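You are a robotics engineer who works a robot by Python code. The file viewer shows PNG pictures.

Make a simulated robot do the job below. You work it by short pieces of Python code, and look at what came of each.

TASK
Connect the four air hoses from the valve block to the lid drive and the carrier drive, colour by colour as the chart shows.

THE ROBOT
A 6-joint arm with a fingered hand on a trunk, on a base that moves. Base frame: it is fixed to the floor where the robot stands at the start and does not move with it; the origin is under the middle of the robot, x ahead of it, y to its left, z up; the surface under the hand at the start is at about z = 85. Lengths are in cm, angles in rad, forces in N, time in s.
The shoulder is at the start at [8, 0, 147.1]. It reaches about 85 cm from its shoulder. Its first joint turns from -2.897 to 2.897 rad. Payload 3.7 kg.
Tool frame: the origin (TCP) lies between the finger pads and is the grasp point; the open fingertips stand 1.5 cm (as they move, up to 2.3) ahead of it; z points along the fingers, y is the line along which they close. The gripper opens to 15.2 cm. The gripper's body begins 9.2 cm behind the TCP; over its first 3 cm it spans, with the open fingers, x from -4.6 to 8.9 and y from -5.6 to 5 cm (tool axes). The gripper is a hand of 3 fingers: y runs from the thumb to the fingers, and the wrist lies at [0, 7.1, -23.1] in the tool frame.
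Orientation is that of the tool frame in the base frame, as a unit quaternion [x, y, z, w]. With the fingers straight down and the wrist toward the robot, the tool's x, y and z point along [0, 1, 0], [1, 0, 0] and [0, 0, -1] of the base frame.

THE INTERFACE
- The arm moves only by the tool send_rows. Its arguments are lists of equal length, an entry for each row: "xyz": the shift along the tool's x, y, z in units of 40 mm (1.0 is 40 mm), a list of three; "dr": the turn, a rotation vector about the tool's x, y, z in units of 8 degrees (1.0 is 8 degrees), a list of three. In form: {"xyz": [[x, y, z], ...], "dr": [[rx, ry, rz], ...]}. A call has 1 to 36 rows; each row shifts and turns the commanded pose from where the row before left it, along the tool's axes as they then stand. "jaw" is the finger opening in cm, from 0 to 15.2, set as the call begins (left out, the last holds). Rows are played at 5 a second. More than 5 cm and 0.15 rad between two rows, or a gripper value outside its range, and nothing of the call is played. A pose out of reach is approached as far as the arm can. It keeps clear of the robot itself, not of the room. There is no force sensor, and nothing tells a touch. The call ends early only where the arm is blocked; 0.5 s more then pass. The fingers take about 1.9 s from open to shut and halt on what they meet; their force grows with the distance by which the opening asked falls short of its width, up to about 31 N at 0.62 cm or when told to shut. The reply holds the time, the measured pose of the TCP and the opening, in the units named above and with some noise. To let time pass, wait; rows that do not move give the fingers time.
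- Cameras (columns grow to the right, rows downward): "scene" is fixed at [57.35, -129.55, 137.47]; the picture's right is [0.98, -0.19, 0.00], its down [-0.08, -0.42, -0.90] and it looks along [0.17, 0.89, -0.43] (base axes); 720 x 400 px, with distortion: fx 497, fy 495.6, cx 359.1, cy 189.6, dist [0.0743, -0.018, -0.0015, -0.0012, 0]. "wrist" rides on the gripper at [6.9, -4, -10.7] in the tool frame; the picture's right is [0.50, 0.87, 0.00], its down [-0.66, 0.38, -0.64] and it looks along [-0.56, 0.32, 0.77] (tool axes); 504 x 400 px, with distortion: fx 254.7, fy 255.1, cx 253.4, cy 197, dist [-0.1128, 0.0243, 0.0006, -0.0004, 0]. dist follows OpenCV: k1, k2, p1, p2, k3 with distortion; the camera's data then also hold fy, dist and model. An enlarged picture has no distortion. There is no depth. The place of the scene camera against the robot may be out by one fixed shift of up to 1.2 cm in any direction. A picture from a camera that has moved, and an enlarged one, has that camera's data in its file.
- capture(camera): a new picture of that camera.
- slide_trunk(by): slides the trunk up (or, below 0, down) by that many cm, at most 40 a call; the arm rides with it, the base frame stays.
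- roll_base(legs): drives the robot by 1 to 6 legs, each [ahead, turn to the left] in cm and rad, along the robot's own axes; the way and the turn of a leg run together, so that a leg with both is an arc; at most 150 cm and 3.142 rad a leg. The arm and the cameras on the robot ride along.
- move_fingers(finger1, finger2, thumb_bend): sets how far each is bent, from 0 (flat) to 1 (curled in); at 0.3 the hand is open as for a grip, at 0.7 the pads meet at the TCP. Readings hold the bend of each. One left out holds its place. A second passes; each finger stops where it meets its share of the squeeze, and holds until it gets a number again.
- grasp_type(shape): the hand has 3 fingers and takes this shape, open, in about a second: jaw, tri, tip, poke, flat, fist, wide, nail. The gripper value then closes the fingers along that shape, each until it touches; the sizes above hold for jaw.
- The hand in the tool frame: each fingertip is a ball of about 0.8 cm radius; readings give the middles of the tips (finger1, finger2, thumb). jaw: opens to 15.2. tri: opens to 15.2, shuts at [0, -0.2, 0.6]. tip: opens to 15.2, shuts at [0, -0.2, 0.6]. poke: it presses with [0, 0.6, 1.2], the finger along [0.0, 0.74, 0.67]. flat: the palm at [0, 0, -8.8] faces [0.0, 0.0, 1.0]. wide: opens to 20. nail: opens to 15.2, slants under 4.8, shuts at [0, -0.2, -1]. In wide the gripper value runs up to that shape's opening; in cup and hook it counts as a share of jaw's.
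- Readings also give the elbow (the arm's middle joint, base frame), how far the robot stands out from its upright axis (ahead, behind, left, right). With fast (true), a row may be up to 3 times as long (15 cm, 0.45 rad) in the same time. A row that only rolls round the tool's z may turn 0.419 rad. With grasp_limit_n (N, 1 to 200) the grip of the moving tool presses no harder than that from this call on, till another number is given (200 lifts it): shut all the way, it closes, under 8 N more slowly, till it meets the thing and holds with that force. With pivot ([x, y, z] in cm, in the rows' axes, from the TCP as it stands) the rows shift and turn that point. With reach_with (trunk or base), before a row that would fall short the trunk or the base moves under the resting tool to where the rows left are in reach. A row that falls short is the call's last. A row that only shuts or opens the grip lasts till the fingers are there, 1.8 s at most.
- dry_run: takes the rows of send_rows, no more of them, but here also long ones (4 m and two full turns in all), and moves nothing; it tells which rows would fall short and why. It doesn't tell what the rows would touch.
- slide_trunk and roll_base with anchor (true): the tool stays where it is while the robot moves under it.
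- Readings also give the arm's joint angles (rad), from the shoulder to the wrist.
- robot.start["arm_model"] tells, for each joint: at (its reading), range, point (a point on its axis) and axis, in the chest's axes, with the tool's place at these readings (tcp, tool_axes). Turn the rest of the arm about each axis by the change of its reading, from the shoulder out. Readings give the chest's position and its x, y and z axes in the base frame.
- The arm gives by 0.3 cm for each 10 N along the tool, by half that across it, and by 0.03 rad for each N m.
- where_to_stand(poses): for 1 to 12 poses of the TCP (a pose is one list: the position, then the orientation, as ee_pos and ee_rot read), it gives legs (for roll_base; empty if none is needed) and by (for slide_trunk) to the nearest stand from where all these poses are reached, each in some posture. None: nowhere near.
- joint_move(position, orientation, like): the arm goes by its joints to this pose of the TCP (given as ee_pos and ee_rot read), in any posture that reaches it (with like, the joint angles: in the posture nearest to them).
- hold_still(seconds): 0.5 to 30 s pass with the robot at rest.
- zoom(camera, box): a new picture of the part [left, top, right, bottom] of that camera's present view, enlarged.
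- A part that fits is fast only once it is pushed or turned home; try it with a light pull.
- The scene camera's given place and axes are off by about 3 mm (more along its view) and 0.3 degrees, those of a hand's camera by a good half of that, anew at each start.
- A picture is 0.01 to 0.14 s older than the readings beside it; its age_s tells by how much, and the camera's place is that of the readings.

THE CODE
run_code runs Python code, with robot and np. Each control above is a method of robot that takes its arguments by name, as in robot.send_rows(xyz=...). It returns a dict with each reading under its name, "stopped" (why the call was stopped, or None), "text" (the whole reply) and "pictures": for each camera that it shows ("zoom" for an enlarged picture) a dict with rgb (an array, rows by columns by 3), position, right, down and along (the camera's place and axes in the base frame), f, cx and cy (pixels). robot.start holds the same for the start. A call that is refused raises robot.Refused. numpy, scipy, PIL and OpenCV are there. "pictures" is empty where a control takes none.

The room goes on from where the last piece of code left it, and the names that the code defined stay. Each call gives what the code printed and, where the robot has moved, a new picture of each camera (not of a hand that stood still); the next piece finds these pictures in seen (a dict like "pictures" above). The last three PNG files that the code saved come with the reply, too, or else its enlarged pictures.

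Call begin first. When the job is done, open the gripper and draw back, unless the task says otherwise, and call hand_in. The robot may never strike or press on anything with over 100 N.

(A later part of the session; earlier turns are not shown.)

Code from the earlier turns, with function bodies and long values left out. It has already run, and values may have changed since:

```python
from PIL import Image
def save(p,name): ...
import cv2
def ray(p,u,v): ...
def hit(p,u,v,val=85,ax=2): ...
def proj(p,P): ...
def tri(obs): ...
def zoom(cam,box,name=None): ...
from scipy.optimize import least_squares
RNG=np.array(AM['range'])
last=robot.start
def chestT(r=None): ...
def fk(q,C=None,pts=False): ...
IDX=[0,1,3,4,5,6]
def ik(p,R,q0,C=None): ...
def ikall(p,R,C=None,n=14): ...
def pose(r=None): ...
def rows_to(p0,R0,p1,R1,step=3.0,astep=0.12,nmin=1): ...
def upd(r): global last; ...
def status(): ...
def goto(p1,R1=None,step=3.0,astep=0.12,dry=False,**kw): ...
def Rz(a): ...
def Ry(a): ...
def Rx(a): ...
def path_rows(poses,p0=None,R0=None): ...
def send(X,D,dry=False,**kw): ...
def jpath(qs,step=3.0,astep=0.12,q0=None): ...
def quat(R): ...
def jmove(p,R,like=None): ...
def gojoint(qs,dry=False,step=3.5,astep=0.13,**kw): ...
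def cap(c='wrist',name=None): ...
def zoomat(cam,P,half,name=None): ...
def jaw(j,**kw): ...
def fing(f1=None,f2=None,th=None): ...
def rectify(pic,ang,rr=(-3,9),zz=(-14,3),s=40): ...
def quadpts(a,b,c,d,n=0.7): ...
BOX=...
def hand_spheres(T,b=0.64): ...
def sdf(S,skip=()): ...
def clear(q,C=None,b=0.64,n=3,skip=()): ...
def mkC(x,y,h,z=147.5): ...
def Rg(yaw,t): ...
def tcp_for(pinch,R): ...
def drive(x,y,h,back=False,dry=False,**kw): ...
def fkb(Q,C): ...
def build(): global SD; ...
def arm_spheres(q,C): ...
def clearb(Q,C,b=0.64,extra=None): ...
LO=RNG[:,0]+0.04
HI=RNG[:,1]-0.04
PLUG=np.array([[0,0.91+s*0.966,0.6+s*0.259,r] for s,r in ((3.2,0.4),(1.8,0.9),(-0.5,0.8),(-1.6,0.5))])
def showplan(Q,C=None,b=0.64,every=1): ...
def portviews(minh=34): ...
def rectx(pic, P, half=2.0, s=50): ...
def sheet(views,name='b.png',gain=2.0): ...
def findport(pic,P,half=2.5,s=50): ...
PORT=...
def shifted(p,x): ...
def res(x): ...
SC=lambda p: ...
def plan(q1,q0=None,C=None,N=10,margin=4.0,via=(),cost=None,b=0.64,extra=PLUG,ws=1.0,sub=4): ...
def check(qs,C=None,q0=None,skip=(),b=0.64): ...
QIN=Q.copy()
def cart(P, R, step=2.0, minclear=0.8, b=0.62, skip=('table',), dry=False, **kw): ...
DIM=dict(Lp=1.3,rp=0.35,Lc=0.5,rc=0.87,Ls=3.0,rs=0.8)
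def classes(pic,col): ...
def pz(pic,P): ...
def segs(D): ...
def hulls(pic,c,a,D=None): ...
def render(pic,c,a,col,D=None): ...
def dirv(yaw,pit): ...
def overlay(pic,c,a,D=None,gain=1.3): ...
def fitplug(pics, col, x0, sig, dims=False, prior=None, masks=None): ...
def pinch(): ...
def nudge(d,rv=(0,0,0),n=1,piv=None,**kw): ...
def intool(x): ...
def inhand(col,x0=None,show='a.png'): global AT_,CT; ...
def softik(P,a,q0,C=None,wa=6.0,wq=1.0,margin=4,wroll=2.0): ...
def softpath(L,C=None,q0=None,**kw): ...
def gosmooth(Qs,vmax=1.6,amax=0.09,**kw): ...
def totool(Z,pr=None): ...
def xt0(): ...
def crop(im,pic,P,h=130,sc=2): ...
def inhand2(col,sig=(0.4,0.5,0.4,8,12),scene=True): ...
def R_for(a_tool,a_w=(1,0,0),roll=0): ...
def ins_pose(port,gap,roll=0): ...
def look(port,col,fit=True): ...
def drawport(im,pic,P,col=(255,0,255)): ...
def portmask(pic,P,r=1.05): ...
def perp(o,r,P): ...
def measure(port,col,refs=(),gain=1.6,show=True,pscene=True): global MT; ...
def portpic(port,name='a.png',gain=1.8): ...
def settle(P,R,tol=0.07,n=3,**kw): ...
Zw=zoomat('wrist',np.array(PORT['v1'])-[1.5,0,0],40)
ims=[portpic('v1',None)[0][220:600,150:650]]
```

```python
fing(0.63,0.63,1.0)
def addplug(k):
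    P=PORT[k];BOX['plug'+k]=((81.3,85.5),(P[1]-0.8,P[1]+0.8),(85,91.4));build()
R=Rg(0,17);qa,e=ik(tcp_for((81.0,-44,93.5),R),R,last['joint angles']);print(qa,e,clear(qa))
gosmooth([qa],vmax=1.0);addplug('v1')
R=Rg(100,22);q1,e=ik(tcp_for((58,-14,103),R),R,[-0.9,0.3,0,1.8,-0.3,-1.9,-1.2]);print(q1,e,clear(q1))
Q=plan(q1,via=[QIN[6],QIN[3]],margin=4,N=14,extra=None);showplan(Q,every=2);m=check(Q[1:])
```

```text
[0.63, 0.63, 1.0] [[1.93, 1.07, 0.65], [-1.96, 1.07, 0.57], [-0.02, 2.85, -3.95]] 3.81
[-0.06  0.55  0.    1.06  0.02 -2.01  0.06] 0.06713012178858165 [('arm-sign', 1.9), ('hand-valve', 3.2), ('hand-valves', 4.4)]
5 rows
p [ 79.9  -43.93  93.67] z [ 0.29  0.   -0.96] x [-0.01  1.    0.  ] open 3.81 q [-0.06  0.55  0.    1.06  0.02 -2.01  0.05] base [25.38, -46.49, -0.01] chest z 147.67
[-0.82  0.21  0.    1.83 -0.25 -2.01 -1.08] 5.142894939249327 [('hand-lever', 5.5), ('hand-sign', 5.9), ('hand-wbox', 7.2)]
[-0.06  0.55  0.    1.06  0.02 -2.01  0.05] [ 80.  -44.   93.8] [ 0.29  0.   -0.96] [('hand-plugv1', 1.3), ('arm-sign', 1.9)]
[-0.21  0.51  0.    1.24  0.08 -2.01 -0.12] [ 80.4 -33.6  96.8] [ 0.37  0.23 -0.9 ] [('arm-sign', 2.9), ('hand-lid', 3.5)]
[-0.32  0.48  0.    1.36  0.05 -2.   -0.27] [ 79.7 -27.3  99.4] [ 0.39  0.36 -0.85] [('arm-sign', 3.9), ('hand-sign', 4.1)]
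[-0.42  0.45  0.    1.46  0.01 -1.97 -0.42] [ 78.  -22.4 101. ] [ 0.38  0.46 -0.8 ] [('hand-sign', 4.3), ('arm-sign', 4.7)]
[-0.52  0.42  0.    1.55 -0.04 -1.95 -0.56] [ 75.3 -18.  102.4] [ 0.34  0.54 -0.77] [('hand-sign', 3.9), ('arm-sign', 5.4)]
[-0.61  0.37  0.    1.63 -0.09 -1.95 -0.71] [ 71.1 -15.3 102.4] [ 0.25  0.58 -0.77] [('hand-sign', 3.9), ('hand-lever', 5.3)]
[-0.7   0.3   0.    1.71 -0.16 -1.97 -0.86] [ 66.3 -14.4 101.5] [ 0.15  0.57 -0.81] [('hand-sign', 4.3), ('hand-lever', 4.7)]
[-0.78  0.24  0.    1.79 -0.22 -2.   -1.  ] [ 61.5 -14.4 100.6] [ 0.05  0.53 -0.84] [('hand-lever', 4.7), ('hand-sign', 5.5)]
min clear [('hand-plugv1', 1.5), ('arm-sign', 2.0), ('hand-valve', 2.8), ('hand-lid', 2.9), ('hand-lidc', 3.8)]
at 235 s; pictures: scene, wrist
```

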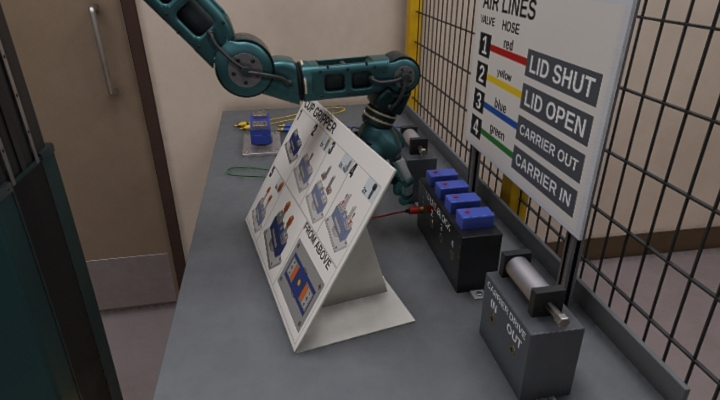

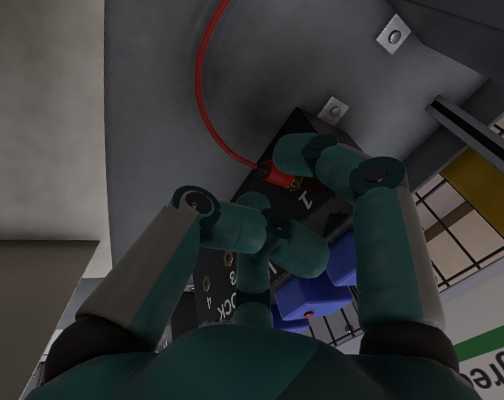

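```python
CAMP=np.array([6.9,-4,-10.7]);CAMD=np.array([-0.56,0.32,0.77])*np.cos(0.4)-np.array([-0.66,0.38,-0.64])*np.sin(0.4);CAMD/=np.linalg.norm(CAMD)
def viewik(P,dist=32,C=None,q0=None,margin=6,seeds=((0,0,0),(-0.3,-0.3,-2.3),(0.3,0.3,2.3),(0,0.5,-1))):
    C=chestT() if C is None else C;q0=np.array(last['joint angles']) if q0 is None else q0;P=np.array(P,float);best=[]
    def full(x):
        q=np.zeros(7);q[IDX]=x;return q
    def res(x):
        q=full(x);d,p,R=clearb(q,C,0.63);p=p[0];R=R[0];c=p+R@CAMP;v=P-c;L=np.linalg.norm(v);v/=L
        return np.r_[20*(v-R@CAMD),0.2*(L-dist),5*v[:2],0.4*(x-q0[IDX]),0.8*np.maximum(0,margin-d[0])]
    for s in seeds:
        x0=np.array([-np.arctan2(P[1]-C[1,3],P[0]-C[0,3]-8)+s[0]*0,0.6,1.6,s[1],-1.8,s[2]])
        r=least_squares(res,x0,bounds=(LO[IDX],HI[IDX]),max_nfev=80,diff_step=1e-4);best.append((r.cost,full(r.x)))
    best.sort(key=lambda a:a[0])
    for c,q in best[:3]:
        T=fk(q,C);print(round(c,1),q,'cam',(T[:3,3]+T[:3,:3]@CAMP).round(0),clear(q,C,0.63,2))
    return best[0][1]
q1=viewik((63,-22,85))
Q=plan(q1,via=[QIN[6],QIN[3],Q[8]],margin=4,N=16,extra=None);showplan(Q,every=2);m=check(Q[1:])
```

```text
0.5 [-1.    0.53  0.    1.37 -0.93 -1.97 -2.02] cam [ 63. -22. 117.] [('hand-lever', 5.9), ('hand-sign', 7.7)]
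0.5 [-1.    0.53  0.    1.37 -0.93 -1.97 -2.02] cam [ 63. -22. 117.] [('hand-lever', 5.9), ('hand-sign', 7.7)]
0.8 [-0.57  0.07  0.    2.16  0.65 -1.78  2.01] cam [ 63. -17. 117.] [('hand-sign', 5.9), ('arm-sign', 9.7)]
[-0.06  0.55  0.    1.06  0.02 -2.01  0.05] [ 80.  -44.   93.8] [ 0.29  0.   -0.96] [('hand-plugv1', 1.3), ('arm-sign', 1.9)]
[-0.23  0.53  0.    1.17  0.01 -2.01 -0.22] [ 79.9 -33.3  96. ] [ 0.32  0.23 -0.92] [('arm-sign', 2.8), ('hand-lid', 3.5)]
[-0.36  0.54  0.    1.23 -0.07 -2.   -0.45] [ 79.2 -26.6  98.3] [ 0.3   0.34 -0.89] [('hand-lid', 3.8), ('arm-sign', 3.9)]
[-0.47  0.55  0.    1.26 -0.19 -1.97 -0.66] [ 78.  -22.3  99.4] [ 0.25  0.37 -0.89] [('hand-sign', 4.0), ('arm-sign', 4.5)]
[-0.58  0.55  0.    1.28 -0.31 -1.95 -0.88] [ 75.7 -18.8 100.2] [ 0.18  0.37 -0.91] [('hand-sign', 4.0), ('arm-sign', 5.5)]
[-0.68  0.56  0.    1.31 -0.43 -1.94 -1.12] [ 72.8 -16.6 100.8] [ 0.09  0.31 -0.95] [('hand-sign', 4.0), ('hand-wbox', 6.2)]
[-0.78  0.55  0.    1.33 -0.57 -1.95 -1.37] [ 69.8 -15.7 101.2] [ 0.02  0.19 -0.98] [('hand-sign', 4.0), ('hand-lever', 5.0)]
[-0.87  0.54  0.    1.35 -0.71 -1.95 -1.63] [ 67.  -16.3 101.9] [-0.03  0.01 -1.  ] [('hand-sign', 4.4), ('hand-lever', 4.9)]
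[-0.96  0.54  0.    1.37 -0.86 -1.96 -1.89] [ 64.5 -17.2 103.3] [-0.04 -0.18 -0.98] [('hand-lever', 5.5), ('hand-sign', 6.3)]
min clear [('hand-plugv1', 1.4), ('arm-sign', 2.0), ('hand-valve', 2.9), ('hand-lid', 2.9), ('hand-sign', 3.9)]
at 235 s; pictures: none, as the robot has not moved
```

```python
def topview(pic,c,half=15,s=24,z=85.8,gain=1.3,name='a.png'):
    # map of the table plane: +x up, +y to the left
    a=np.arange(-half,half,1/s);A,B=np.meshgrid(a,a);Pw=np.stack([c[0]-B,c[1]-A,np.full_like(A,z)],-1)
    d=Pw.reshape(-1,3)-pic['position'];cc=np.c_[d@pic['right'],d@pic['down'],d@pic['along']]
    xn=cc[:,0]/np.maximum(cc[:,2],1e-3);yn=cc[:,1]/np.maximum(cc[:,2],1e-3);r2=xn**2+yn**2
    k=pic.get('dist');fac=1 if k is None else 1+k[0]*r2+k[1]*r2**2
    U=(xn*fac*pic['f']+pic['cx']).reshape(A.shape);V=(yn*fac*pic.get('fy',pic['f'])+pic['cy']).reshape(A.shape)
    im=cv2.remap(pic['rgb'],U.astype(np.float32),V.astype(np.float32),cv2.INTER_CUBIC);im=np.ascontiguousarray(np.clip(im*gain,0,255).astype(np.uint8))
    for X in range(int(np.ceil((c[0]-half)/5))*5,int(c[0]+half)+1,5):
        v=int((c[0]-X+half)*s);cv2.putText(im,str(X),(2,v-2),0,0.45,(0,255,255))
        for Y in range(int(np.ceil((c[1]-half)/5))*5,int(c[1]+half)+1,5):
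            u=int((c[1]-Y+half)*s);cv2.drawMarker(im,(u,v),(0,255,255),cv2.MARKER_CROSS,7);cv2.putText(im,str(Y),(u+2,14),0,0.45,(0,255,255))
    if name:Image.fromarray(im).save(name)
    return im
Q[:,5]=np.maximum(Q[:,5],-1.99)
gosmooth(Q[1:],vmax=2.2,amax=0.12);w=cap('wrist');topview(w,(64,-20),22,18)
```

```text
31 rows
p [ 63.39 -17.66 104.27] z [-0.02 -0.28 -0.96] x [-0.54 -0.8   0.25] open 3.78 q [-1.    0.53  0.    1.37 -0.93 -1.96 -2.02] base [25.38, -46.49, -0.01] chest z 147.67
at 242 s; pictures: scene, wrist, a.png
```

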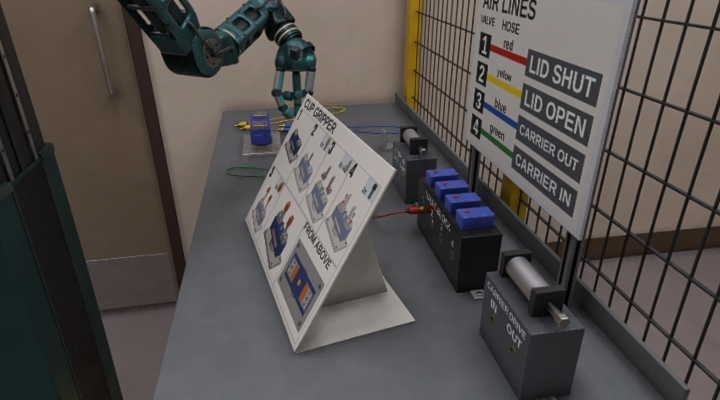

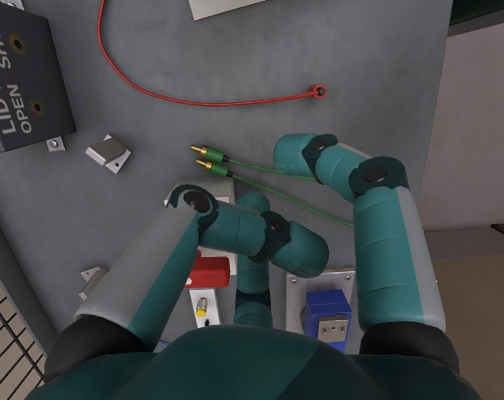

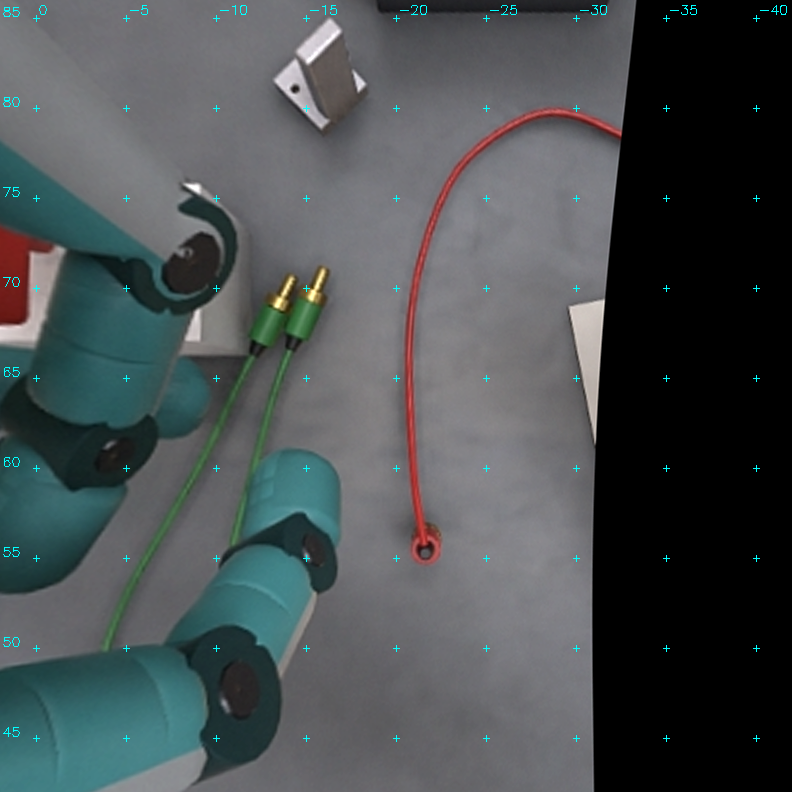

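```python
Za=zoom('wrist',[270,55,360,126],'a.png');Zb=zoom('wrist',[170,125,260,196],'b.png')
```

```text
at 242 s; pictures: a.png, b.png
```

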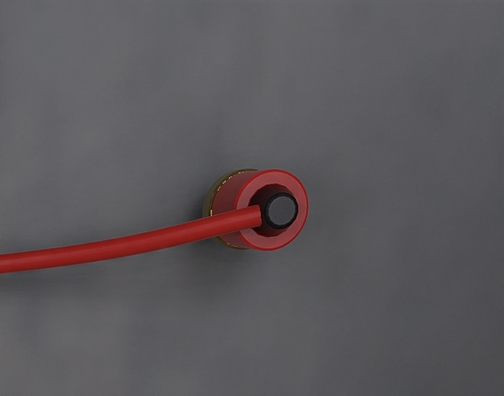

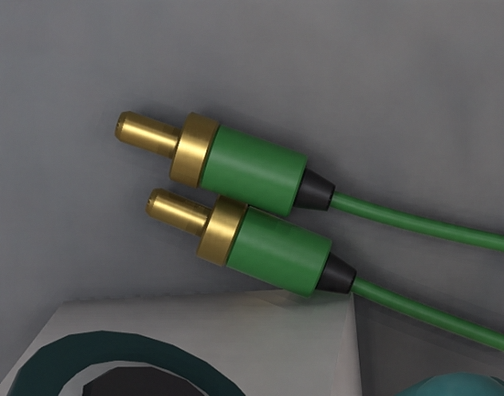

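```python
print(hit(Za,282,210,90.0),hit(Za,268,210,89.2),hit(Za,240,209,86.4))
xg,c=fitplug([Zb],'green',np.r_[hit(Zb,178,141,85.6),-14,0],[0.5,0.5,0.02,10,1]);print('gA',xg)
xg2,c=fitplug([Zb],'green',np.r_[hit(Zb,207,221,85.6),-25,0],[0.5,0.5,0.02,10,1]);print('gB',xg2)
def options(P,yaw,t,bases,b=0.61,zs=(147.8,141,134,127),show=6):
    R=Rg(yaw,t);out=[]
    for bx,by,h in bases:
        for zc in zs:
            C=mkC(bx,by,h,zc);hd=np.arctan2(P[1]-by,P[0]-bx-8)-h;rel=(np.radians(yaw)-hd-h+np.pi)%(2*np.pi)-np.pi
            q,e=ik(tcp_for(P,R),R,[-hd,0.6,0,1.3,-0.6*np.sin(rel),-1.7,-0.9*rel],C)
            if e<0.05:
                mg=min((q-RNG[:,0])[[1,4,5,6]].min(),(RNG[:,1]-q)[IDX].min(),q[3]-0.4)
                c=clear(q,C,b,2,skip=('table',));out.append((min(c[0][1],6)+10*min(mg,0.3),(bx,by,h,zc),q,round(mg,2),c))
    out.sort(key=lambda a:-a[0])
    for o in out[:show]:print('  ',*o[1:])
    return out
cur=[tuple(last['robot x, y, heading'])]
for yaw in (110,140,170,250,280):
    print(yaw);options((53.5,-22.5,88.5),yaw,0,cur,b=0.69,show=1)
for yaw in (170,185,200,250):
    print('pick',yaw);options((59.5,-20.5,86),yaw,17,cur,show=1)
```

```text
[ 56.29 -21.67  90.  ] [ 56.35 -21.67  89.2 ] [ 56.26 -21.66  86.4 ]
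gA [ 69.87 -15.36  85.57 -24.09   2.45]
gB [ 69.45 -13.52  85.57 -26.93   0.98]
110
140
   (25.38, -46.49, -0.01, 147.8) [-1.07  0.07  0.    1.57 -0.7  -1.74 -1.47] 0.27 [('hand-sign', 3.2), ('arm-sign', 9.1)]
170
   (25.38, -46.49, -0.01, 147.8) [-1.06 -0.03  0.    1.68 -0.66 -1.41 -1.89] 0.59 [('hand-sign', -0.4), ('arm-sign', 8.8)]
250
   (25.38, -46.49, -0.01, 147.8) [-0.79 -0.12  0.    1.77  0.32 -1.03  2.63] 0.38 [('hand-sign', 5.5), ('arm-sign', 6.8)]
280
   (25.38, -46.49, -0.01, 147.8) [-0.71 -0.05  0.    1.71  0.61 -1.31  2.04] 0.7 [('arm-sign', 5.3), ('hand-sign', 6.7)]
pick 170
   (25.38, -46.49, -0.01, 147.8) [-0.77  0.25  0.    1.26 -0.33 -1.27 -2.15] 0.73 [('hand-wbox', 5.2), ('arm-sign', 5.5)]
pick 185
   (25.38, -46.49, -0.01, 147.8) [-0.77  0.26  0.    1.25 -0.27 -1.2  -2.41] 0.59 [('hand-wbox', 5.1), ('arm-sign', 5.7)]
pick 200
   (25.38, -46.49, -0.01, 147.8) [-0.78  0.26  0.    1.24 -0.18 -1.14 -2.68] 0.32 [('hand-wbox', 4.0), ('arm-sign', 5.9)]
pick 250
   (25.38, -46.49, -0.01, 147.8) [-0.8   0.26  0.    1.24  0.18 -1.14  2.66] 0.34 [('hand-wbox', 1.6), ('hand-lever', 4.0)]
at 242 s; pictures: none, as the robot has not moved
```

```python
o=options((53.9,-22.0,88.7),186,17,cur,b=0.69,zs=(147.7,),show=1)
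o2=options((53.9,-21.5,94),186,17,cur,b=0.69,zs=(147.7,),show=1)
Q=plan(o2[0][2],margin=4,N=10,extra=None);showplan(Q,every=2);m=check(Q[1:])
```

```text
(25.38, -46.49, -0.01, 147.7) [-0.86  0.09  0.    1.58 -0.27 -1.37 -2.39] 0.62 [('hand-sign', 3.7), ('arm-sign', 6.2)]
   (25.38, -46.49, -0.01, 147.7) [-0.87  0.11  0.    1.75 -0.27 -1.57 -2.43] 0.44 [('hand-sign', 1.9), ('arm-sign', 7.5)]
[-1.    0.53  0.    1.37 -0.93 -1.96 -2.02] [ 63.4 -17.8 104.1] [-0.02 -0.28 -0.96] [('hand-lever', 5.9), ('hand-sign', 7.7)]
[-0.98  0.46  0.    1.44 -0.8  -1.88 -2.09] [ 62.3 -18.1 101.6] [-0.08 -0.23 -0.97] [('hand-lever', 5.3), ('hand-sign', 5.4)]
[-0.96  0.39  0.    1.51 -0.67 -1.8  -2.17] [ 61.  -18.3  99.5] [-0.13 -0.18 -0.97] [('hand-sign', 4.1), ('hand-lever', 5.9)]
[-0.94  0.32  0.    1.58 -0.55 -1.71 -2.25] [ 59.5 -18.4  97.8] [-0.17 -0.13 -0.98] [('hand-sign', 4.0), ('hand-lever', 7.3)]
[-0.92  0.24  0.    1.65 -0.42 -1.64 -2.33] [ 57.8 -18.6  96.4] [-0.22 -0.07 -0.97] [('hand-sign', 4.0), ('hand-wbox', 8.1)]
[-0.88  0.16  0.    1.72 -0.32 -1.59 -2.4 ] [ 55.8 -20.2  94.9] [-0.27 -0.04 -0.96] [('hand-sign', 2.8), ('arm-sign', 8.7)]
min clear [('hand-sign', 2.1), ('hand-lever', 5.3), ('hand-wbox', 7.2), ('arm-sign', 7.8), ('hand-table', 8.2)]
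at 242 s; pictures: none, as the robot has not moved
```

```python
fing(0.69,0.69,None)
gosmooth(Q[1:],vmax=1.8)
R=Rg(186,17)
cart((53.9,-22.0,88.8),R,step=1.0,b=0.69)
w=cap('wrist','b.png')
cart((58.0,-21.3,88.3),R,step=0.5,b=0.69)
cart((57.0,-20.5,93.5),R,step=1.0,b=0.69)
```

```text
[0.69, 0.69, 1.0] [[1.0, 0.52, 0.58], [-0.91, 0.54, 0.63], [0.0, 2.93, -4.07]] 3.93
16 rows
p [ 54.74 -21.08  94.31] z [-0.29 -0.03 -0.96] x [ 0.1  -0.99  0.  ] open 3.77 q [-0.87  0.12  0.    1.75 -0.27 -1.57 -2.43] base [25.38, -46.49, -0.01] chest z 147.67
cart: worst ('hand-sign', 2.3) ikerr 0.0 q [-0.85  0.09  0.    1.59 -0.27 -1.38 -2.4 ]
  pinch [ 53.82 -21.98  88.77] ang err [-0.23  0.37  0.21]
cart: worst ('hand-sign', 3.9) ikerr 0.0 q [-0.77  0.19  0.    1.43 -0.25 -1.31 -2.45]
  pinch [ 57.96 -21.23  88.27] ang err [ 0.15 -0.34 -0.25]
cart: worst ('hand-sign', 4.6) ikerr 0.0 q [-0.81  0.19  0.    1.63 -0.25 -1.51 -2.47]
  pinch [ 57.08 -20.68  93.53] ang err [-0.16  0.13  0.04]
at 252 s; pictures: scene, wrist, b.png
```

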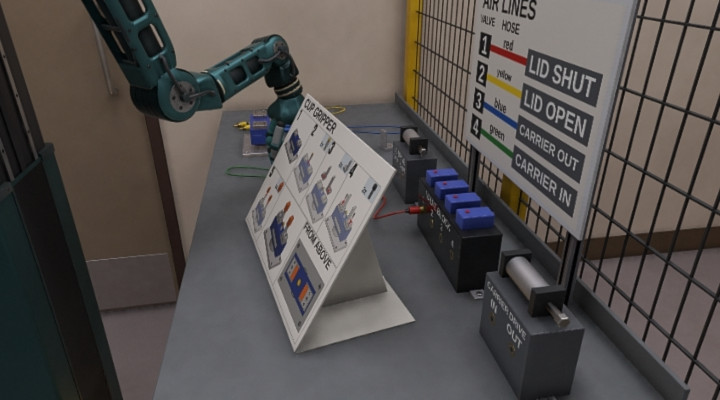

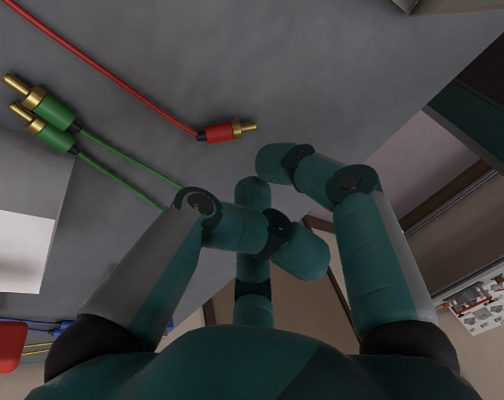

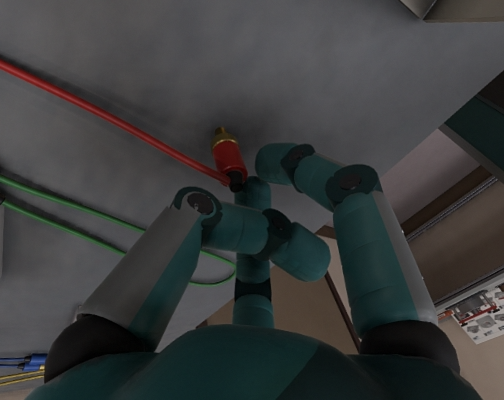

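```python
ZT=85.62
def findplug(col,w,tip,rear,half=45,name='a.png'):
    t_=hit(w,*tip,ZT);r_=hit(w,*rear,ZT);a=(t_-r_)/np.linalg.norm(t_-r_);c=(t_+r_)/2+a*(DIM['Ls']-DIM['Lp'])/2
    return refit(col,np.r_[c,np.degrees(np.arctan2(a[1],a[0])),0],half,name)
def refit(col,x0,half=55,name='a.png',sig=(0.5,0.5,0.02,8,1)):
    x0=np.array(x0);x0[2]=ZT;x0[4]=0;Z=zoomat('wrist',x0[:3]-dirv(x0[3],0),half)
    x,c=fitplug([Z],col,x0,sig);print('plug',x,round(c))
    if name:Image.fromarray(overlay(Z,x[:3],dirv(x[3],x[4]))).save(name)
    return x
x=findplug('red',seen['wrist'],(257,126),(206,135))
gp=x[:3]-2.15*dirv(x[3],0)
options((gp[0],gp[1],86),x[3],17,cur,zs=(147.7,));options((gp[0],gp[1],90),x[3],17,cur,zs=(147.7,));
```

```text
plug [  55.77  -19.05   85.59 -137.67    4.17] 346
   (25.38, -46.49, -0.01, 147.7) [-0.88  0.29  0.    1.21 -0.06 -1.1  -2.99] 0.01 [('hand-wbox', 0.8), ('hand-lever', 2.9)]
   (25.38, -46.49, -0.01, 147.7) [-0.88  0.27  0.    1.39 -0.06 -1.26 -3.  ] 0.0 [('hand-wbox', 2.9), ('hand-lever', 2.9)]
at 252 s; pictures: a.png
```

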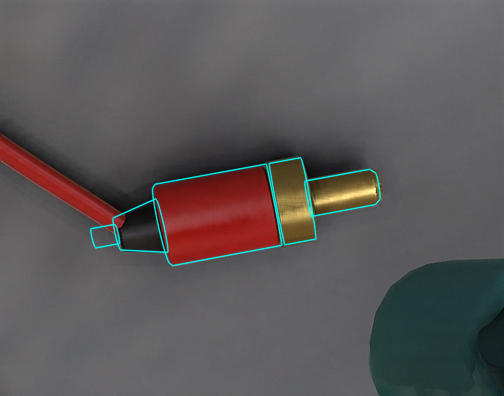

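```python
XR=x.copy()
def simlegs(legs,q=None,b=0.64):
    x,y,h=last['robot x, y, heading'];z=last['chest position'][2];q=np.array(last['joint angles']) if q is None else q;worst=('',99);col=99;leg=99
    for a,t in legs:
        n=int(max(2,abs(a)/2,abs(t)/0.05))
        for i in range(n):
            h+=t/n/2;x+=a/n*np.cos(h);y+=a/n*np.sin(h);h+=t/n/2
            c=clear(q,mkC(x,y,h,z),b,1)[0]
            if c[1]<worst[1]:worst=c
            col=min(col,39-max(x+u*np.cos(h)-v*np.sin(h) for u in (-5,-27) for v in (-14,14)))
            leg=min(leg,min(np.hypot(x-u,y-v) for u,v in ((45.8,-88.3),(45.8,49.1),(26.5,-102)))-33,54-y-31)
    print('end',round(x,1),round(y,1),round(h,3),'arm',worst,'column-table',round(col,1),'base',round(leg,1));return min(worst[1],col,leg)
def legs_via(pts,hend):
    x0,y0,h0=last['robot x, y, heading'];L=[];wr=lambda t:(t+np.pi)%(2*np.pi)-np.pi
    for x,y in pts:
        d=np.hypot(x-x0,y-y0);a=np.arctan2(y-y0,x-x0)
        if x<x0:a=wr(a+np.pi);d=-d
        if abs(wr(a-h0))>0.003:L.append([0.,float(wr(a-h0))])
        L.append([float(d),0.]);x0,y0,h0=x,y,a
    if abs(hend-h0)>0.003:L.append([0.,float(wr(hend-h0))])
    return L
def roll(legs,need=3,**kw):
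    if simlegs(legs)<need:raise RuntimeError('too close')
    r=upd(robot.roll_base(legs=legs,**kw));status();return r
bases=[(bx,by,0) for bx in (18,22,26) for by in (-18,-12,-6)]
print('ls');options((83.0,-28.6,90.8),0,15,bases,b=0.65);print('ls pre');options((81.2,-28.6,90.8),0,15,bases,b=0.65)
print('pick');options((gp[0],gp[1],86),222,15,bases);
```

```text
ls
   (26, -18, 0, 147.8) [ 0.21  0.75  0.    0.57 -0.09 -1.74 -0.21] 0.17 [('hand-lid', 1.1), ('hand-lidc', 2.9)]
   (26, -6, 0, 141) [ 0.43  0.88  0.    0.56 -0.18 -1.84 -0.44] 0.16 [('hand-lid', 1.1), ('hand-lidc', 2.9)]
   (22, -18, 0, 141) [ 0.2   0.89  0.    0.54 -0.09 -1.86 -0.2 ] 0.14 [('hand-lid', 1.1), ('hand-lidc', 2.9)]
   (26, -12, 0, 141) [ 0.33  0.74  0.    0.85 -0.15 -2.   -0.36] 0.0 [('hand-lid', 1.1), ('hand-lidc', 2.9)]
   (18, -12, 0, 127) [ 0.28  1.24  0.    0.32 -0.13 -1.98 -0.31] -0.08 [('hand-lid', 1.1), ('hand-lidc', 2.9)]
   (22, -6, 0, 134) [ 0.4   1.15  0.    0.24 -0.17 -1.79 -0.41] -0.16 [('hand-lid', 1.1), ('hand-lidc', 2.9)]
ls pre
   (26, -12, 0, 147.8) [ 0.34  0.74  0.    0.58 -0.14 -1.74 -0.33] 0.18 [('hand-lid', 2.9), ('hand-lidc', 4.7)]
   (26, -18, 0, 147.8) [ 0.22  0.64  0.    0.79 -0.1  -1.85 -0.23] 0.15 [('hand-lid', 2.9), ('arm-sign', 3.8)]
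   (22, -12, 0, 141) [ 0.31  0.87  0.    0.59 -0.14 -1.87 -0.33] 0.13 [('hand-lid', 2.9), ('arm-sign', 4.5)]
   (26, -6, 0, 141) [ 0.45  0.77  0.    0.79 -0.2  -1.95 -0.48] 0.05 [('hand-lid', 2.9), ('hand-lidc', 4.7)]
   (22, -18, 0, 141) [ 0.2   0.77  0.    0.79 -0.09 -1.99 -0.22] 0.02 [('arm-sign', 2.0), ('hand-lid', 2.9)]
   (18, -12, 0, 134) [ 0.29  1.15  0.    0.24 -0.13 -1.81 -0.3 ] -0.16 [('hand-lid', 2.9), ('hand-lidc', 4.7)]
pick
   (18, -18, 0, 147.8) [-0.02  0.06  0.    1.51  0.3  -1.25  2.38] 0.63 [('hand-wbox', 1.2), ('hand-lever', 3.2)]
   (18, -18, 0, 141) [-0.02  0.06  0.    1.77  0.28 -1.49  2.45] 0.51 [('hand-wbox', 1.2), ('hand-lever', 3.2)]
   (18, -12, 0, 147.8) [ 0.17  0.08  0.    1.49  0.35 -1.3   2.19] 0.7 [('hand-wbox', 1.2), ('hand-lever', 3.2)]
   (18, -12, 0, 141) [ 0.17  0.08  0.    1.75  0.34 -1.55  2.28] 0.46 [('hand-wbox', 1.2), ('hand-lever', 3.2)]
   (18, -6, 0, 147.8) [ 0.35  0.12  0.    1.43  0.39 -1.36  2.02] 0.65 [('hand-wbox', 1.2), ('hand-lever', 3.2)]
   (18, -6, 0, 141) [ 0.35  0.12  0.    1.69  0.38 -1.6   2.11] 0.41 [('hand-wbox', 1.2), ('hand-lever', 3.2)]
at 252 s; pictures: none, as the robot has not moved
```

```python
def goplan(q1,via=(),margin=5,need=2.0,vmax=2.5,amax=0.135,b=0.64,extra=PLUG,N=12,cost=None,show=False,**kw):
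    Q=plan(q1,via=via,margin=margin,N=N,extra=extra,b=b,cost=cost)
    if show:showplan(Q,b=b,every=2)
    m=check(Q[1:],b=b,skip=('table',))
    if m<need:showplan(Q,b=b);raise RuntimeError('too close')
    Q[:,5]=np.maximum(Q[:,5],-1.995)
    return gosmooth(Q[1:],vmax=vmax,amax=amax,**kw)
QF=np.array([-0.3,0.45,0,2.45,0,-1.9,0])
goplan(QF,via=[[-0.9,0.35,0,2.1,-0.2,-1.7,-2.0]],extra=None)
roll(legs_via([(7,-28),(18,-17)],0))
```

```text
min clear [('hand-sign', 4.6), ('hand-lever', 4.7), ('hand-wbox', 5.5), ('arm-sign', 6.7), ('arm-lever', 12.7)]
31 rows
p [ 82.23 -31.44 139.04] z [0.95 0.28 0.12] x [-0.29  0.96  0.  ] open 3.93 q [-0.3   0.45  0.    2.45 -0.   -1.91  0.  ] base [25.38, -46.49, -0.01] chest z 147.67
end 18.0 -17.0 -0.0 arm ('arm-sign', 11.9) column-table 7.2 base 13.5
p [ 74.54  -2.29 139.07] z [0.95 0.28 0.13] x [-0.28  0.96  0.  ] open 3.82 q [-0.3   0.45  0.    2.45 -0.01 -1.9   0.  ] base [17.41, -16.76, -0.006] chest z 147.73
at 270 s; pictures: scene, wrist
```

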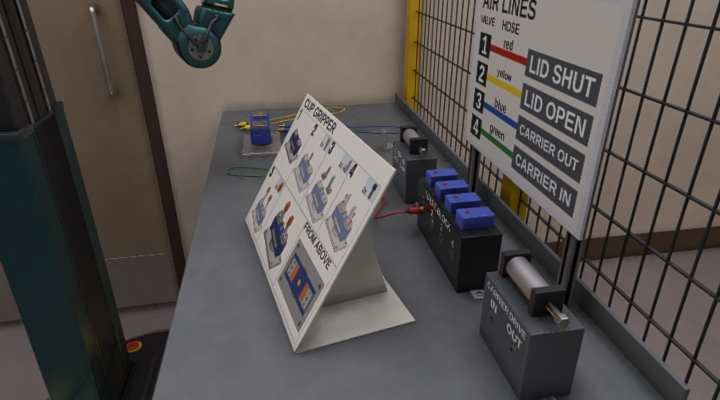

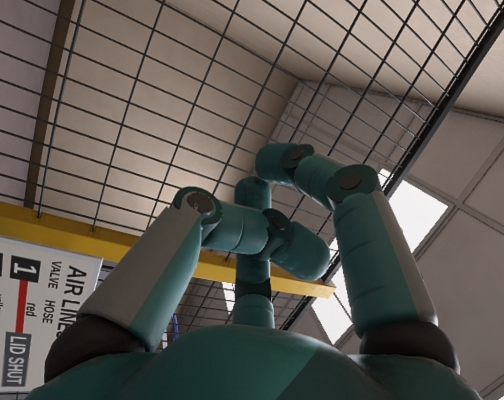

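```python
def here():return [tuple(last['robot x, y, heading'])],(last['chest position'][2],)
def hover(x,t=16,back=2.15,h=91.5,dyaw=0,via=(),**kw):
    gp=x[:3]-back*dirv(x[3],0);b,z=here()
    o=options((gp[0],gp[1],86),x[3]+dyaw,t,b,zs=z);o=options((gp[0],gp[1],h),x[3]+dyaw,t,b,zs=z)
    goplan(o[0][2],via=via,b=0.6,extra=None,**kw)
fing(0.6,0.6,1.0)
hover(XR,t=15,via=[[0.1,0.3,0,2.2,0.2,-1.7,1.8]])
XR=refit('red',XR)
```

```text
[0.6, 0.6, 1.0] [[2.3, 1.27, 0.61], [-2.32, 1.4, 0.62], [-0.08, 2.95, -4.15]] 3.98
   (17.41, -16.76, -0.006, 147.73) [ 0.02  0.08  0.    1.49  0.31 -1.26  2.33] 0.67 [('hand-wbox', 1.2), ('hand-lever', 3.2)]
   (17.41, -16.76, -0.006, 147.73) [ 0.02  0.08  0.    1.7   0.3  -1.46  2.4 ] 0.55 [('hand-lever', 3.2), ('hand-wbox', 3.8)]
min clear [('hand-lever', 3.5), ('hand-wbox', 3.6), ('arm-lever', 8.2), ('hand-sign', 9.0), ('arm-sign', 10.7)]
30 rows
p [ 58.36 -17.04  91.86] z [-0.19 -0.17 -0.97] x [ 0.67 -0.74 -0.  ] open 3.9 q [ 0.02  0.07  0.    1.71  0.3  -1.46  2.4 ] base [17.41, -16.76, -0.006] chest z 147.73
plug [  55.8   -19.2    85.54 -139.6     1.71] 440
at 278 s; pictures: scene, wrist, a.png
```

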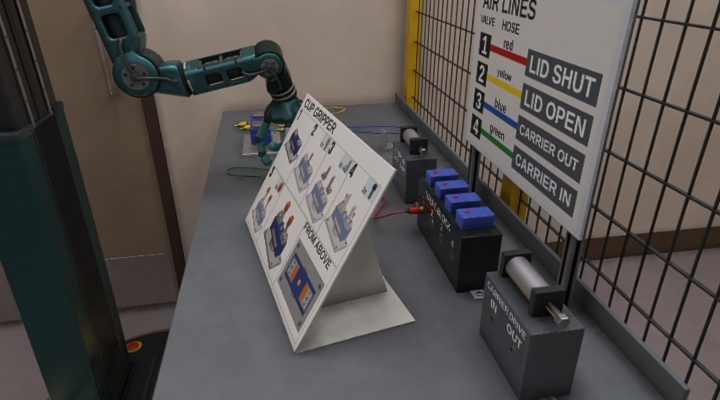

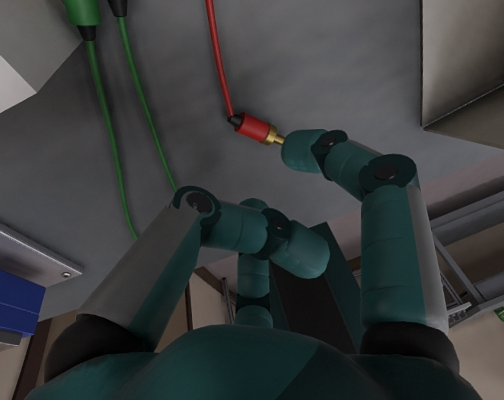

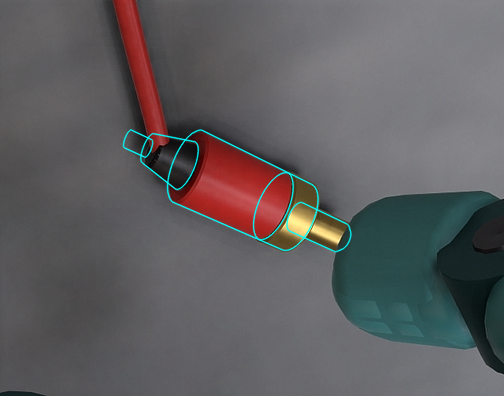

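```python
def descend(col,x,t=15,back=2.05,dyaw=0,b=0.61,lat=0.0,minclear=0.5):
    tg=lambda x:x[:3]-back*dirv(x[3],0)+lat*dirv(x[3]+90,0)
    fing(b,b,None);gp=tg(x);R=Rg(x[3]+dyaw,t)
    cart((gp[0],gp[1],88.0),R,step=1.2,b=b,minclear=minclear);settle((gp[0],gp[1],88.0),R,0.15,2)
    p=pinch();nudge((gp[0]-p[0],gp[1]-p[1],86.35-p[2]),n=4)
    x=refit(col,x,60);gp=tg(x);print('pinch',pinch(),'want',gp,'off',(gp-pinch())[:2]);return x,gp
XR,gp=descend('red',XR)
```

```text
[0.61, 0.61, 1.0] [[2.24, 1.28, 0.61], [-2.23, 1.22, 0.56], [0.03, 2.94, -3.92]] 3.87
cart: worst ('hand-wbox', 2.5) ikerr 0.0 q [ 0.01  0.07  0.    1.58  0.29 -1.32  2.39]
  pinch [ 57.25 -17.99  88.08] ang err [ 0.24  0.11 -0.02]
  settled [ 57.43 -17.94  87.92]
plug [  55.54  -19.25   85.53 -138.85    2.86] 426
pinch [ 57.34 -17.81  86.38] want [ 57.08 -17.9   85.53] off [-0.26 -0.09]
at 282 s; pictures: scene, wrist, a.png
```

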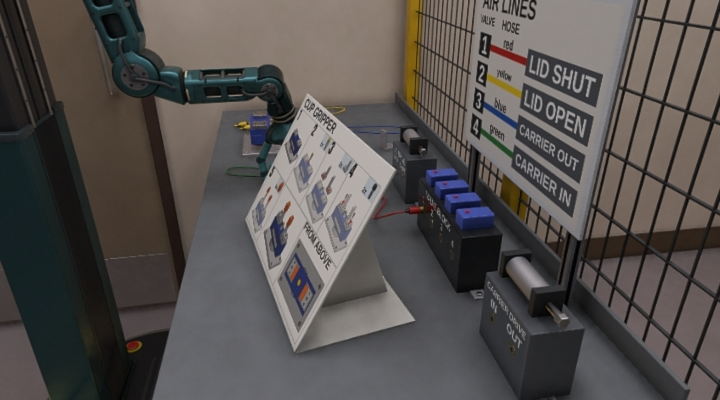

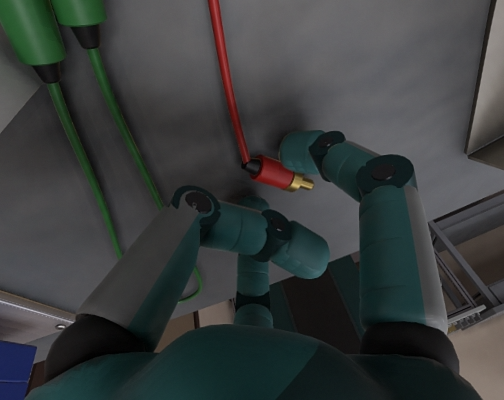

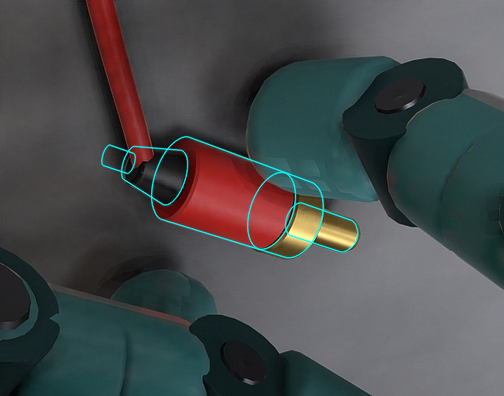

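```python
def grab(col,gp,lim=14,num=0.69,lift=2.0):
    p=pinch();nudge((gp[0]-p[0],gp[1]-p[1],86.03-p[2]),n=2,grasp_limit_n=lim);print(pinch())
    fing(num,num,None);fing(num,num,None) if False else None;print(pinch())
    upd(robot.hold_still(seconds=0.5));print(last['fingertips'])
    nudge((0,0,lift),n=4);print(pinch(),last['fingertips'])
grab('red',gp)
CT=np.array([0.05,2.5,1.6]);AT_=dirv(90,15)
x,Zs=inhand2('red',sig=(0.15,0.5,0.15,8,8),scene=False)
```

```text
[ 57.11 -18.08  86.12]
[0.62, 0.66, 1.0] [[1.75, 1.08, 1.04], [-1.13, 0.62, 0.79], [0.03, 2.94, -3.92]] 4.11
[ 57.06 -17.99  86.37]
[[1.75, 1.08, 1.04], [-1.08, 0.62, 0.88], [0.03, 2.94, -3.92]]
[ 57.04 -17.93  88.06] [[1.57, 0.86, 0.93], [-0.68, 0.45, 0.8], [0.03, 2.94, -3.92]]
in hand [ -1.07   2.08   2.99 108.23  24.82] 763
at 286 s; pictures: scene, wrist, a.png
```

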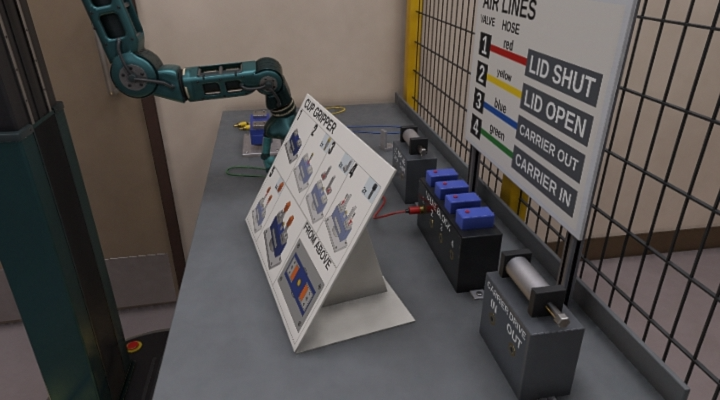

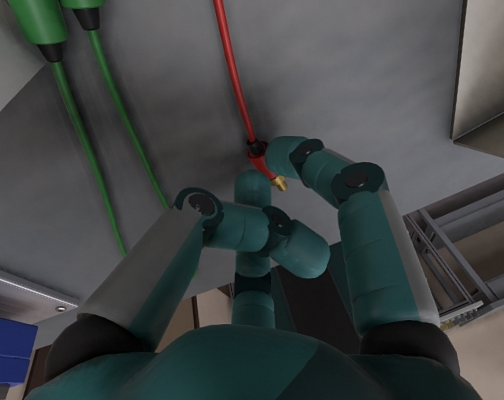

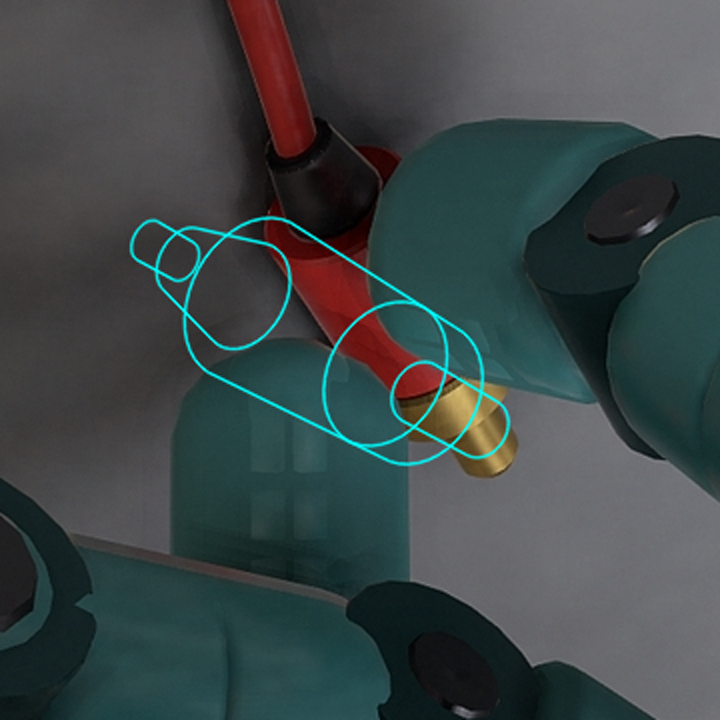

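```python
nudge((0,0,-1.3),n=3,grasp_limit_n=200);print(pinch())
fing(0.6,0.6,None);fing(0.6,0.6,None)
nudge((0,0,2.5),n=3)
```

```text
[ 57.09 -18.01  86.72]
[0.6, 0.6, 1.0] [[2.3, 1.28, 0.6], [-2.25, 1.31, 0.61], [-0.04, 2.91, -4.02]] 3.89
[0.6, 0.6, 0.99] [[2.3, 1.28, 0.6], [-2.25, 1.31, 0.61], [-0.04, 2.91, -4.02]] 3.88
at 293 s; pictures: scene, wrist
```

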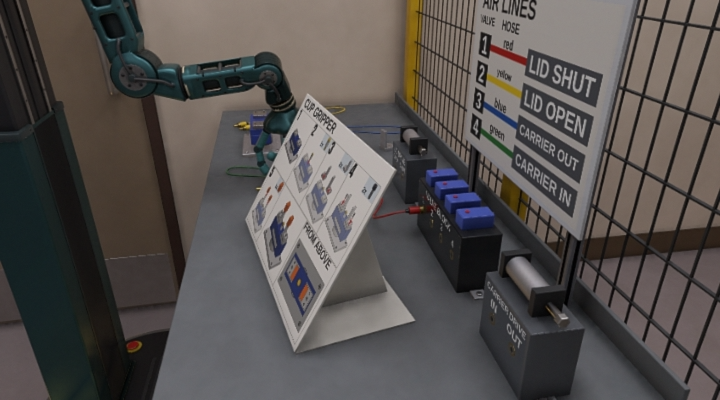

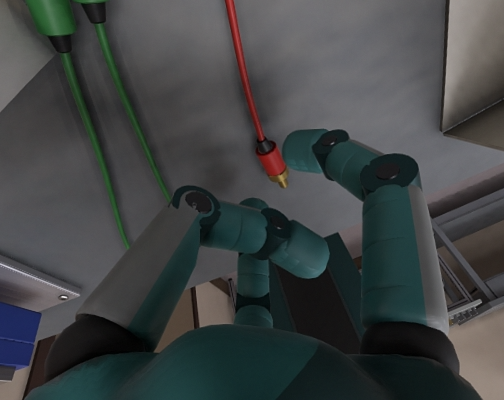

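```python
ZT=85.78
XR=findplug('red',seen['wrist'],(285,186),(266,149))
gp=XR[:3]-1.7*dirv(XR[3],0);b,z=here();options((gp[0],gp[1],86),XR[3],15,b,zs=z);
options((gp[0],gp[1],86),XR[3],15,[(bx,-17,h) for bx in (10,17,25) for h in (0,)],zs=z);
```

```text
plug [  53.55  -18.74   85.71 -176.09    1.61] 263
   (17.41, -16.76, -0.006, 147.71) [ 0.05  0.02  0.    1.56  0.06 -1.15  3.  ] 0.0 [('hand-wbox', 5.0), ('hand-sign', 7.1)]
   (25, -17, 0, 147.71) [ 0.07 -0.2   0.    1.79  0.06 -1.15  2.99] 0.01 [('hand-wbox', 5.0), ('hand-sign', 7.1)]
at 293 s; pictures: a.png
```

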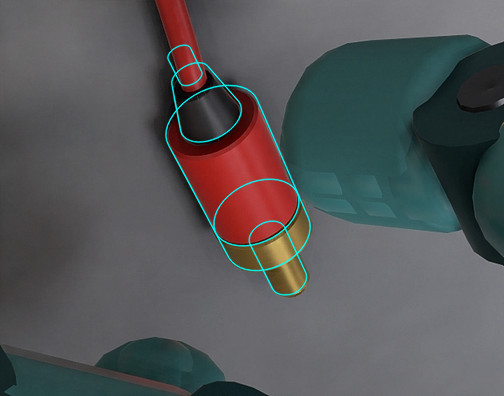

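```python
R=Rg(XR[3]+4,15);cart((gp[0],gp[1],89.3),R,step=1.5,b=0.61)
XR=refit('red',XR)
XR,gp=descend('red',XR,back=1.7,dyaw=4)
def centre(gp,z=86.15):
    p=pinch();nudge((gp[0]-p[0],gp[1]-p[1],z-p[2]),n=2);print(pinch())
    fing(0.635,0.635,None);fing(0.648,None,None);fing(None,0.648,None)
centre(gp)
Z=zoomat('wrist',gp,60,'b.png')
```

```text
cart: worst ('hand-wbox', 3.5) ikerr 0.0 q [ 0.04  0.    0.    1.71  0.08 -1.28  2.94]
  pinch [ 55.24 -18.72  89.27] ang err [-0.4   0.32  0.11]
plug [  53.63  -18.84   85.71 -177.26   -0.14] 278
[0.61, 0.61, 0.99] [[2.24, 1.28, 0.62], [-2.2, 1.29, 0.6], [-0.04, 2.91, -4.02]] 3.88
cart: worst ('hand-wbox', 5.5) ikerr 0.0 q [ 0.05  0.01  0.    1.65  0.08 -1.23  2.96]
  pinch [ 55.36 -18.8   88.08] ang err [ 0.24 -0.12 -0.15]
  settled [ 55.36 -18.8   88.08]
plug [  53.65  -18.83   85.69 -175.71    2.2 ] 275
pinch [ 55.34 -18.66  86.52] want [ 55.35 -18.7   85.69] off [ 0.01 -0.05]
[ 55.41 -18.72  86.04]
[0.63, 0.63, 1.0] [[1.84, 1.01, 0.61], [-1.91, 1.05, 0.66], [-0.04, 2.91, -4.02]] 3.77
[0.64, 0.63, 0.99] [[1.77, 1.02, 0.57], [-1.91, 1.05, 0.66], [-0.04, 2.91, -4.02]] 3.77
[0.64, 0.64, 1.0] [[1.77, 1.02, 0.57], [-1.69, 0.98, 0.66], [-0.04, 2.91, -4.02]] 3.77
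at 301 s; pictures: scene, wrist, a.png, b.png
```

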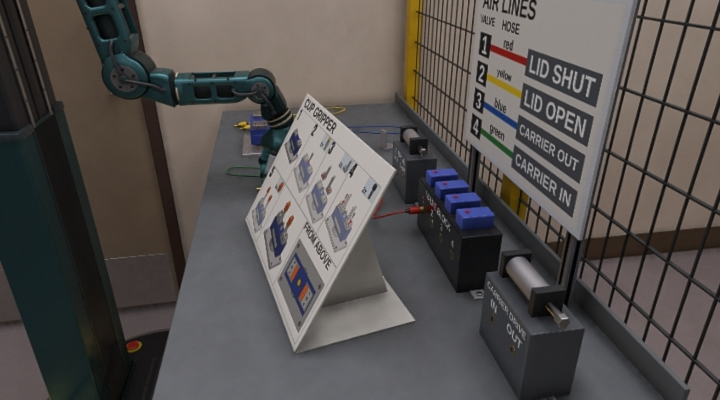

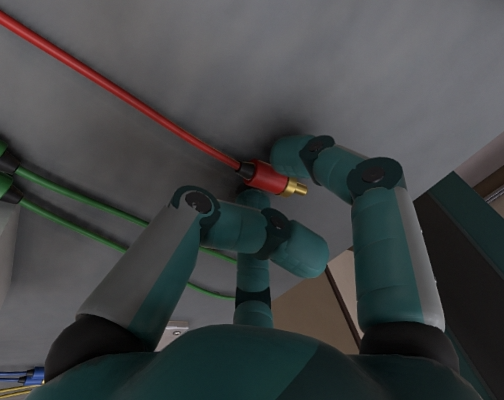

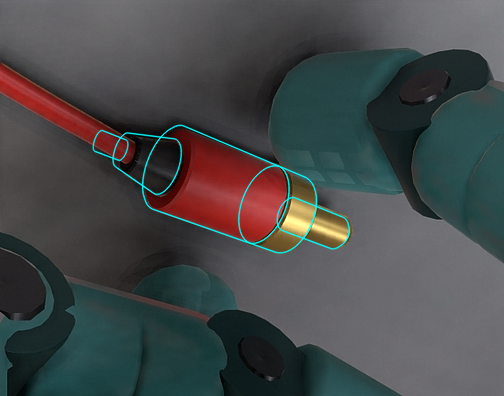

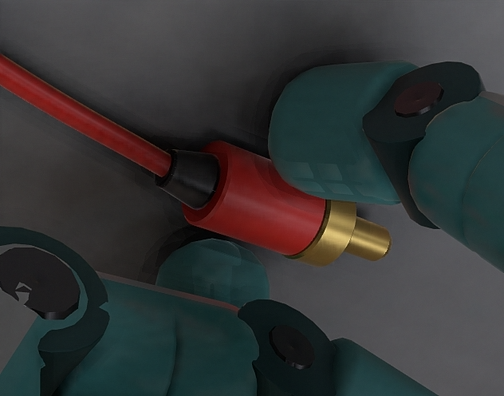

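```python
ims=[]
for b in (0.657,0.668,0.68):
    fing(b,b,None);print(pinch());ims.append(zoomat('wrist',gp,50)['rgb'])
Image.fromarray(np.hstack(ims)).save('a.png')
```

```text
[0.65, 0.65, 1.0] [[1.6, 0.92, 0.57], [-1.58, 0.92, 0.55], [-0.04, 2.91, -4.02]] 3.77
[ 55.36 -18.68  86.06]
[0.66, 0.66, 1.0] [[1.31, 0.83, 0.59], [-1.38, 0.77, 0.62], [-0.04, 2.91, -4.02]] 3.71
[ 55.36 -18.68  86.07]
[0.65, 0.65, 0.99] [[1.24, 0.73, 0.85], [-1.32, 0.7, 0.96], [-0.04, 2.91, -4.02]] 4.03
[ 55.47 -18.75  86.47]
at 304 s; pictures: scene, wrist, a.png
```

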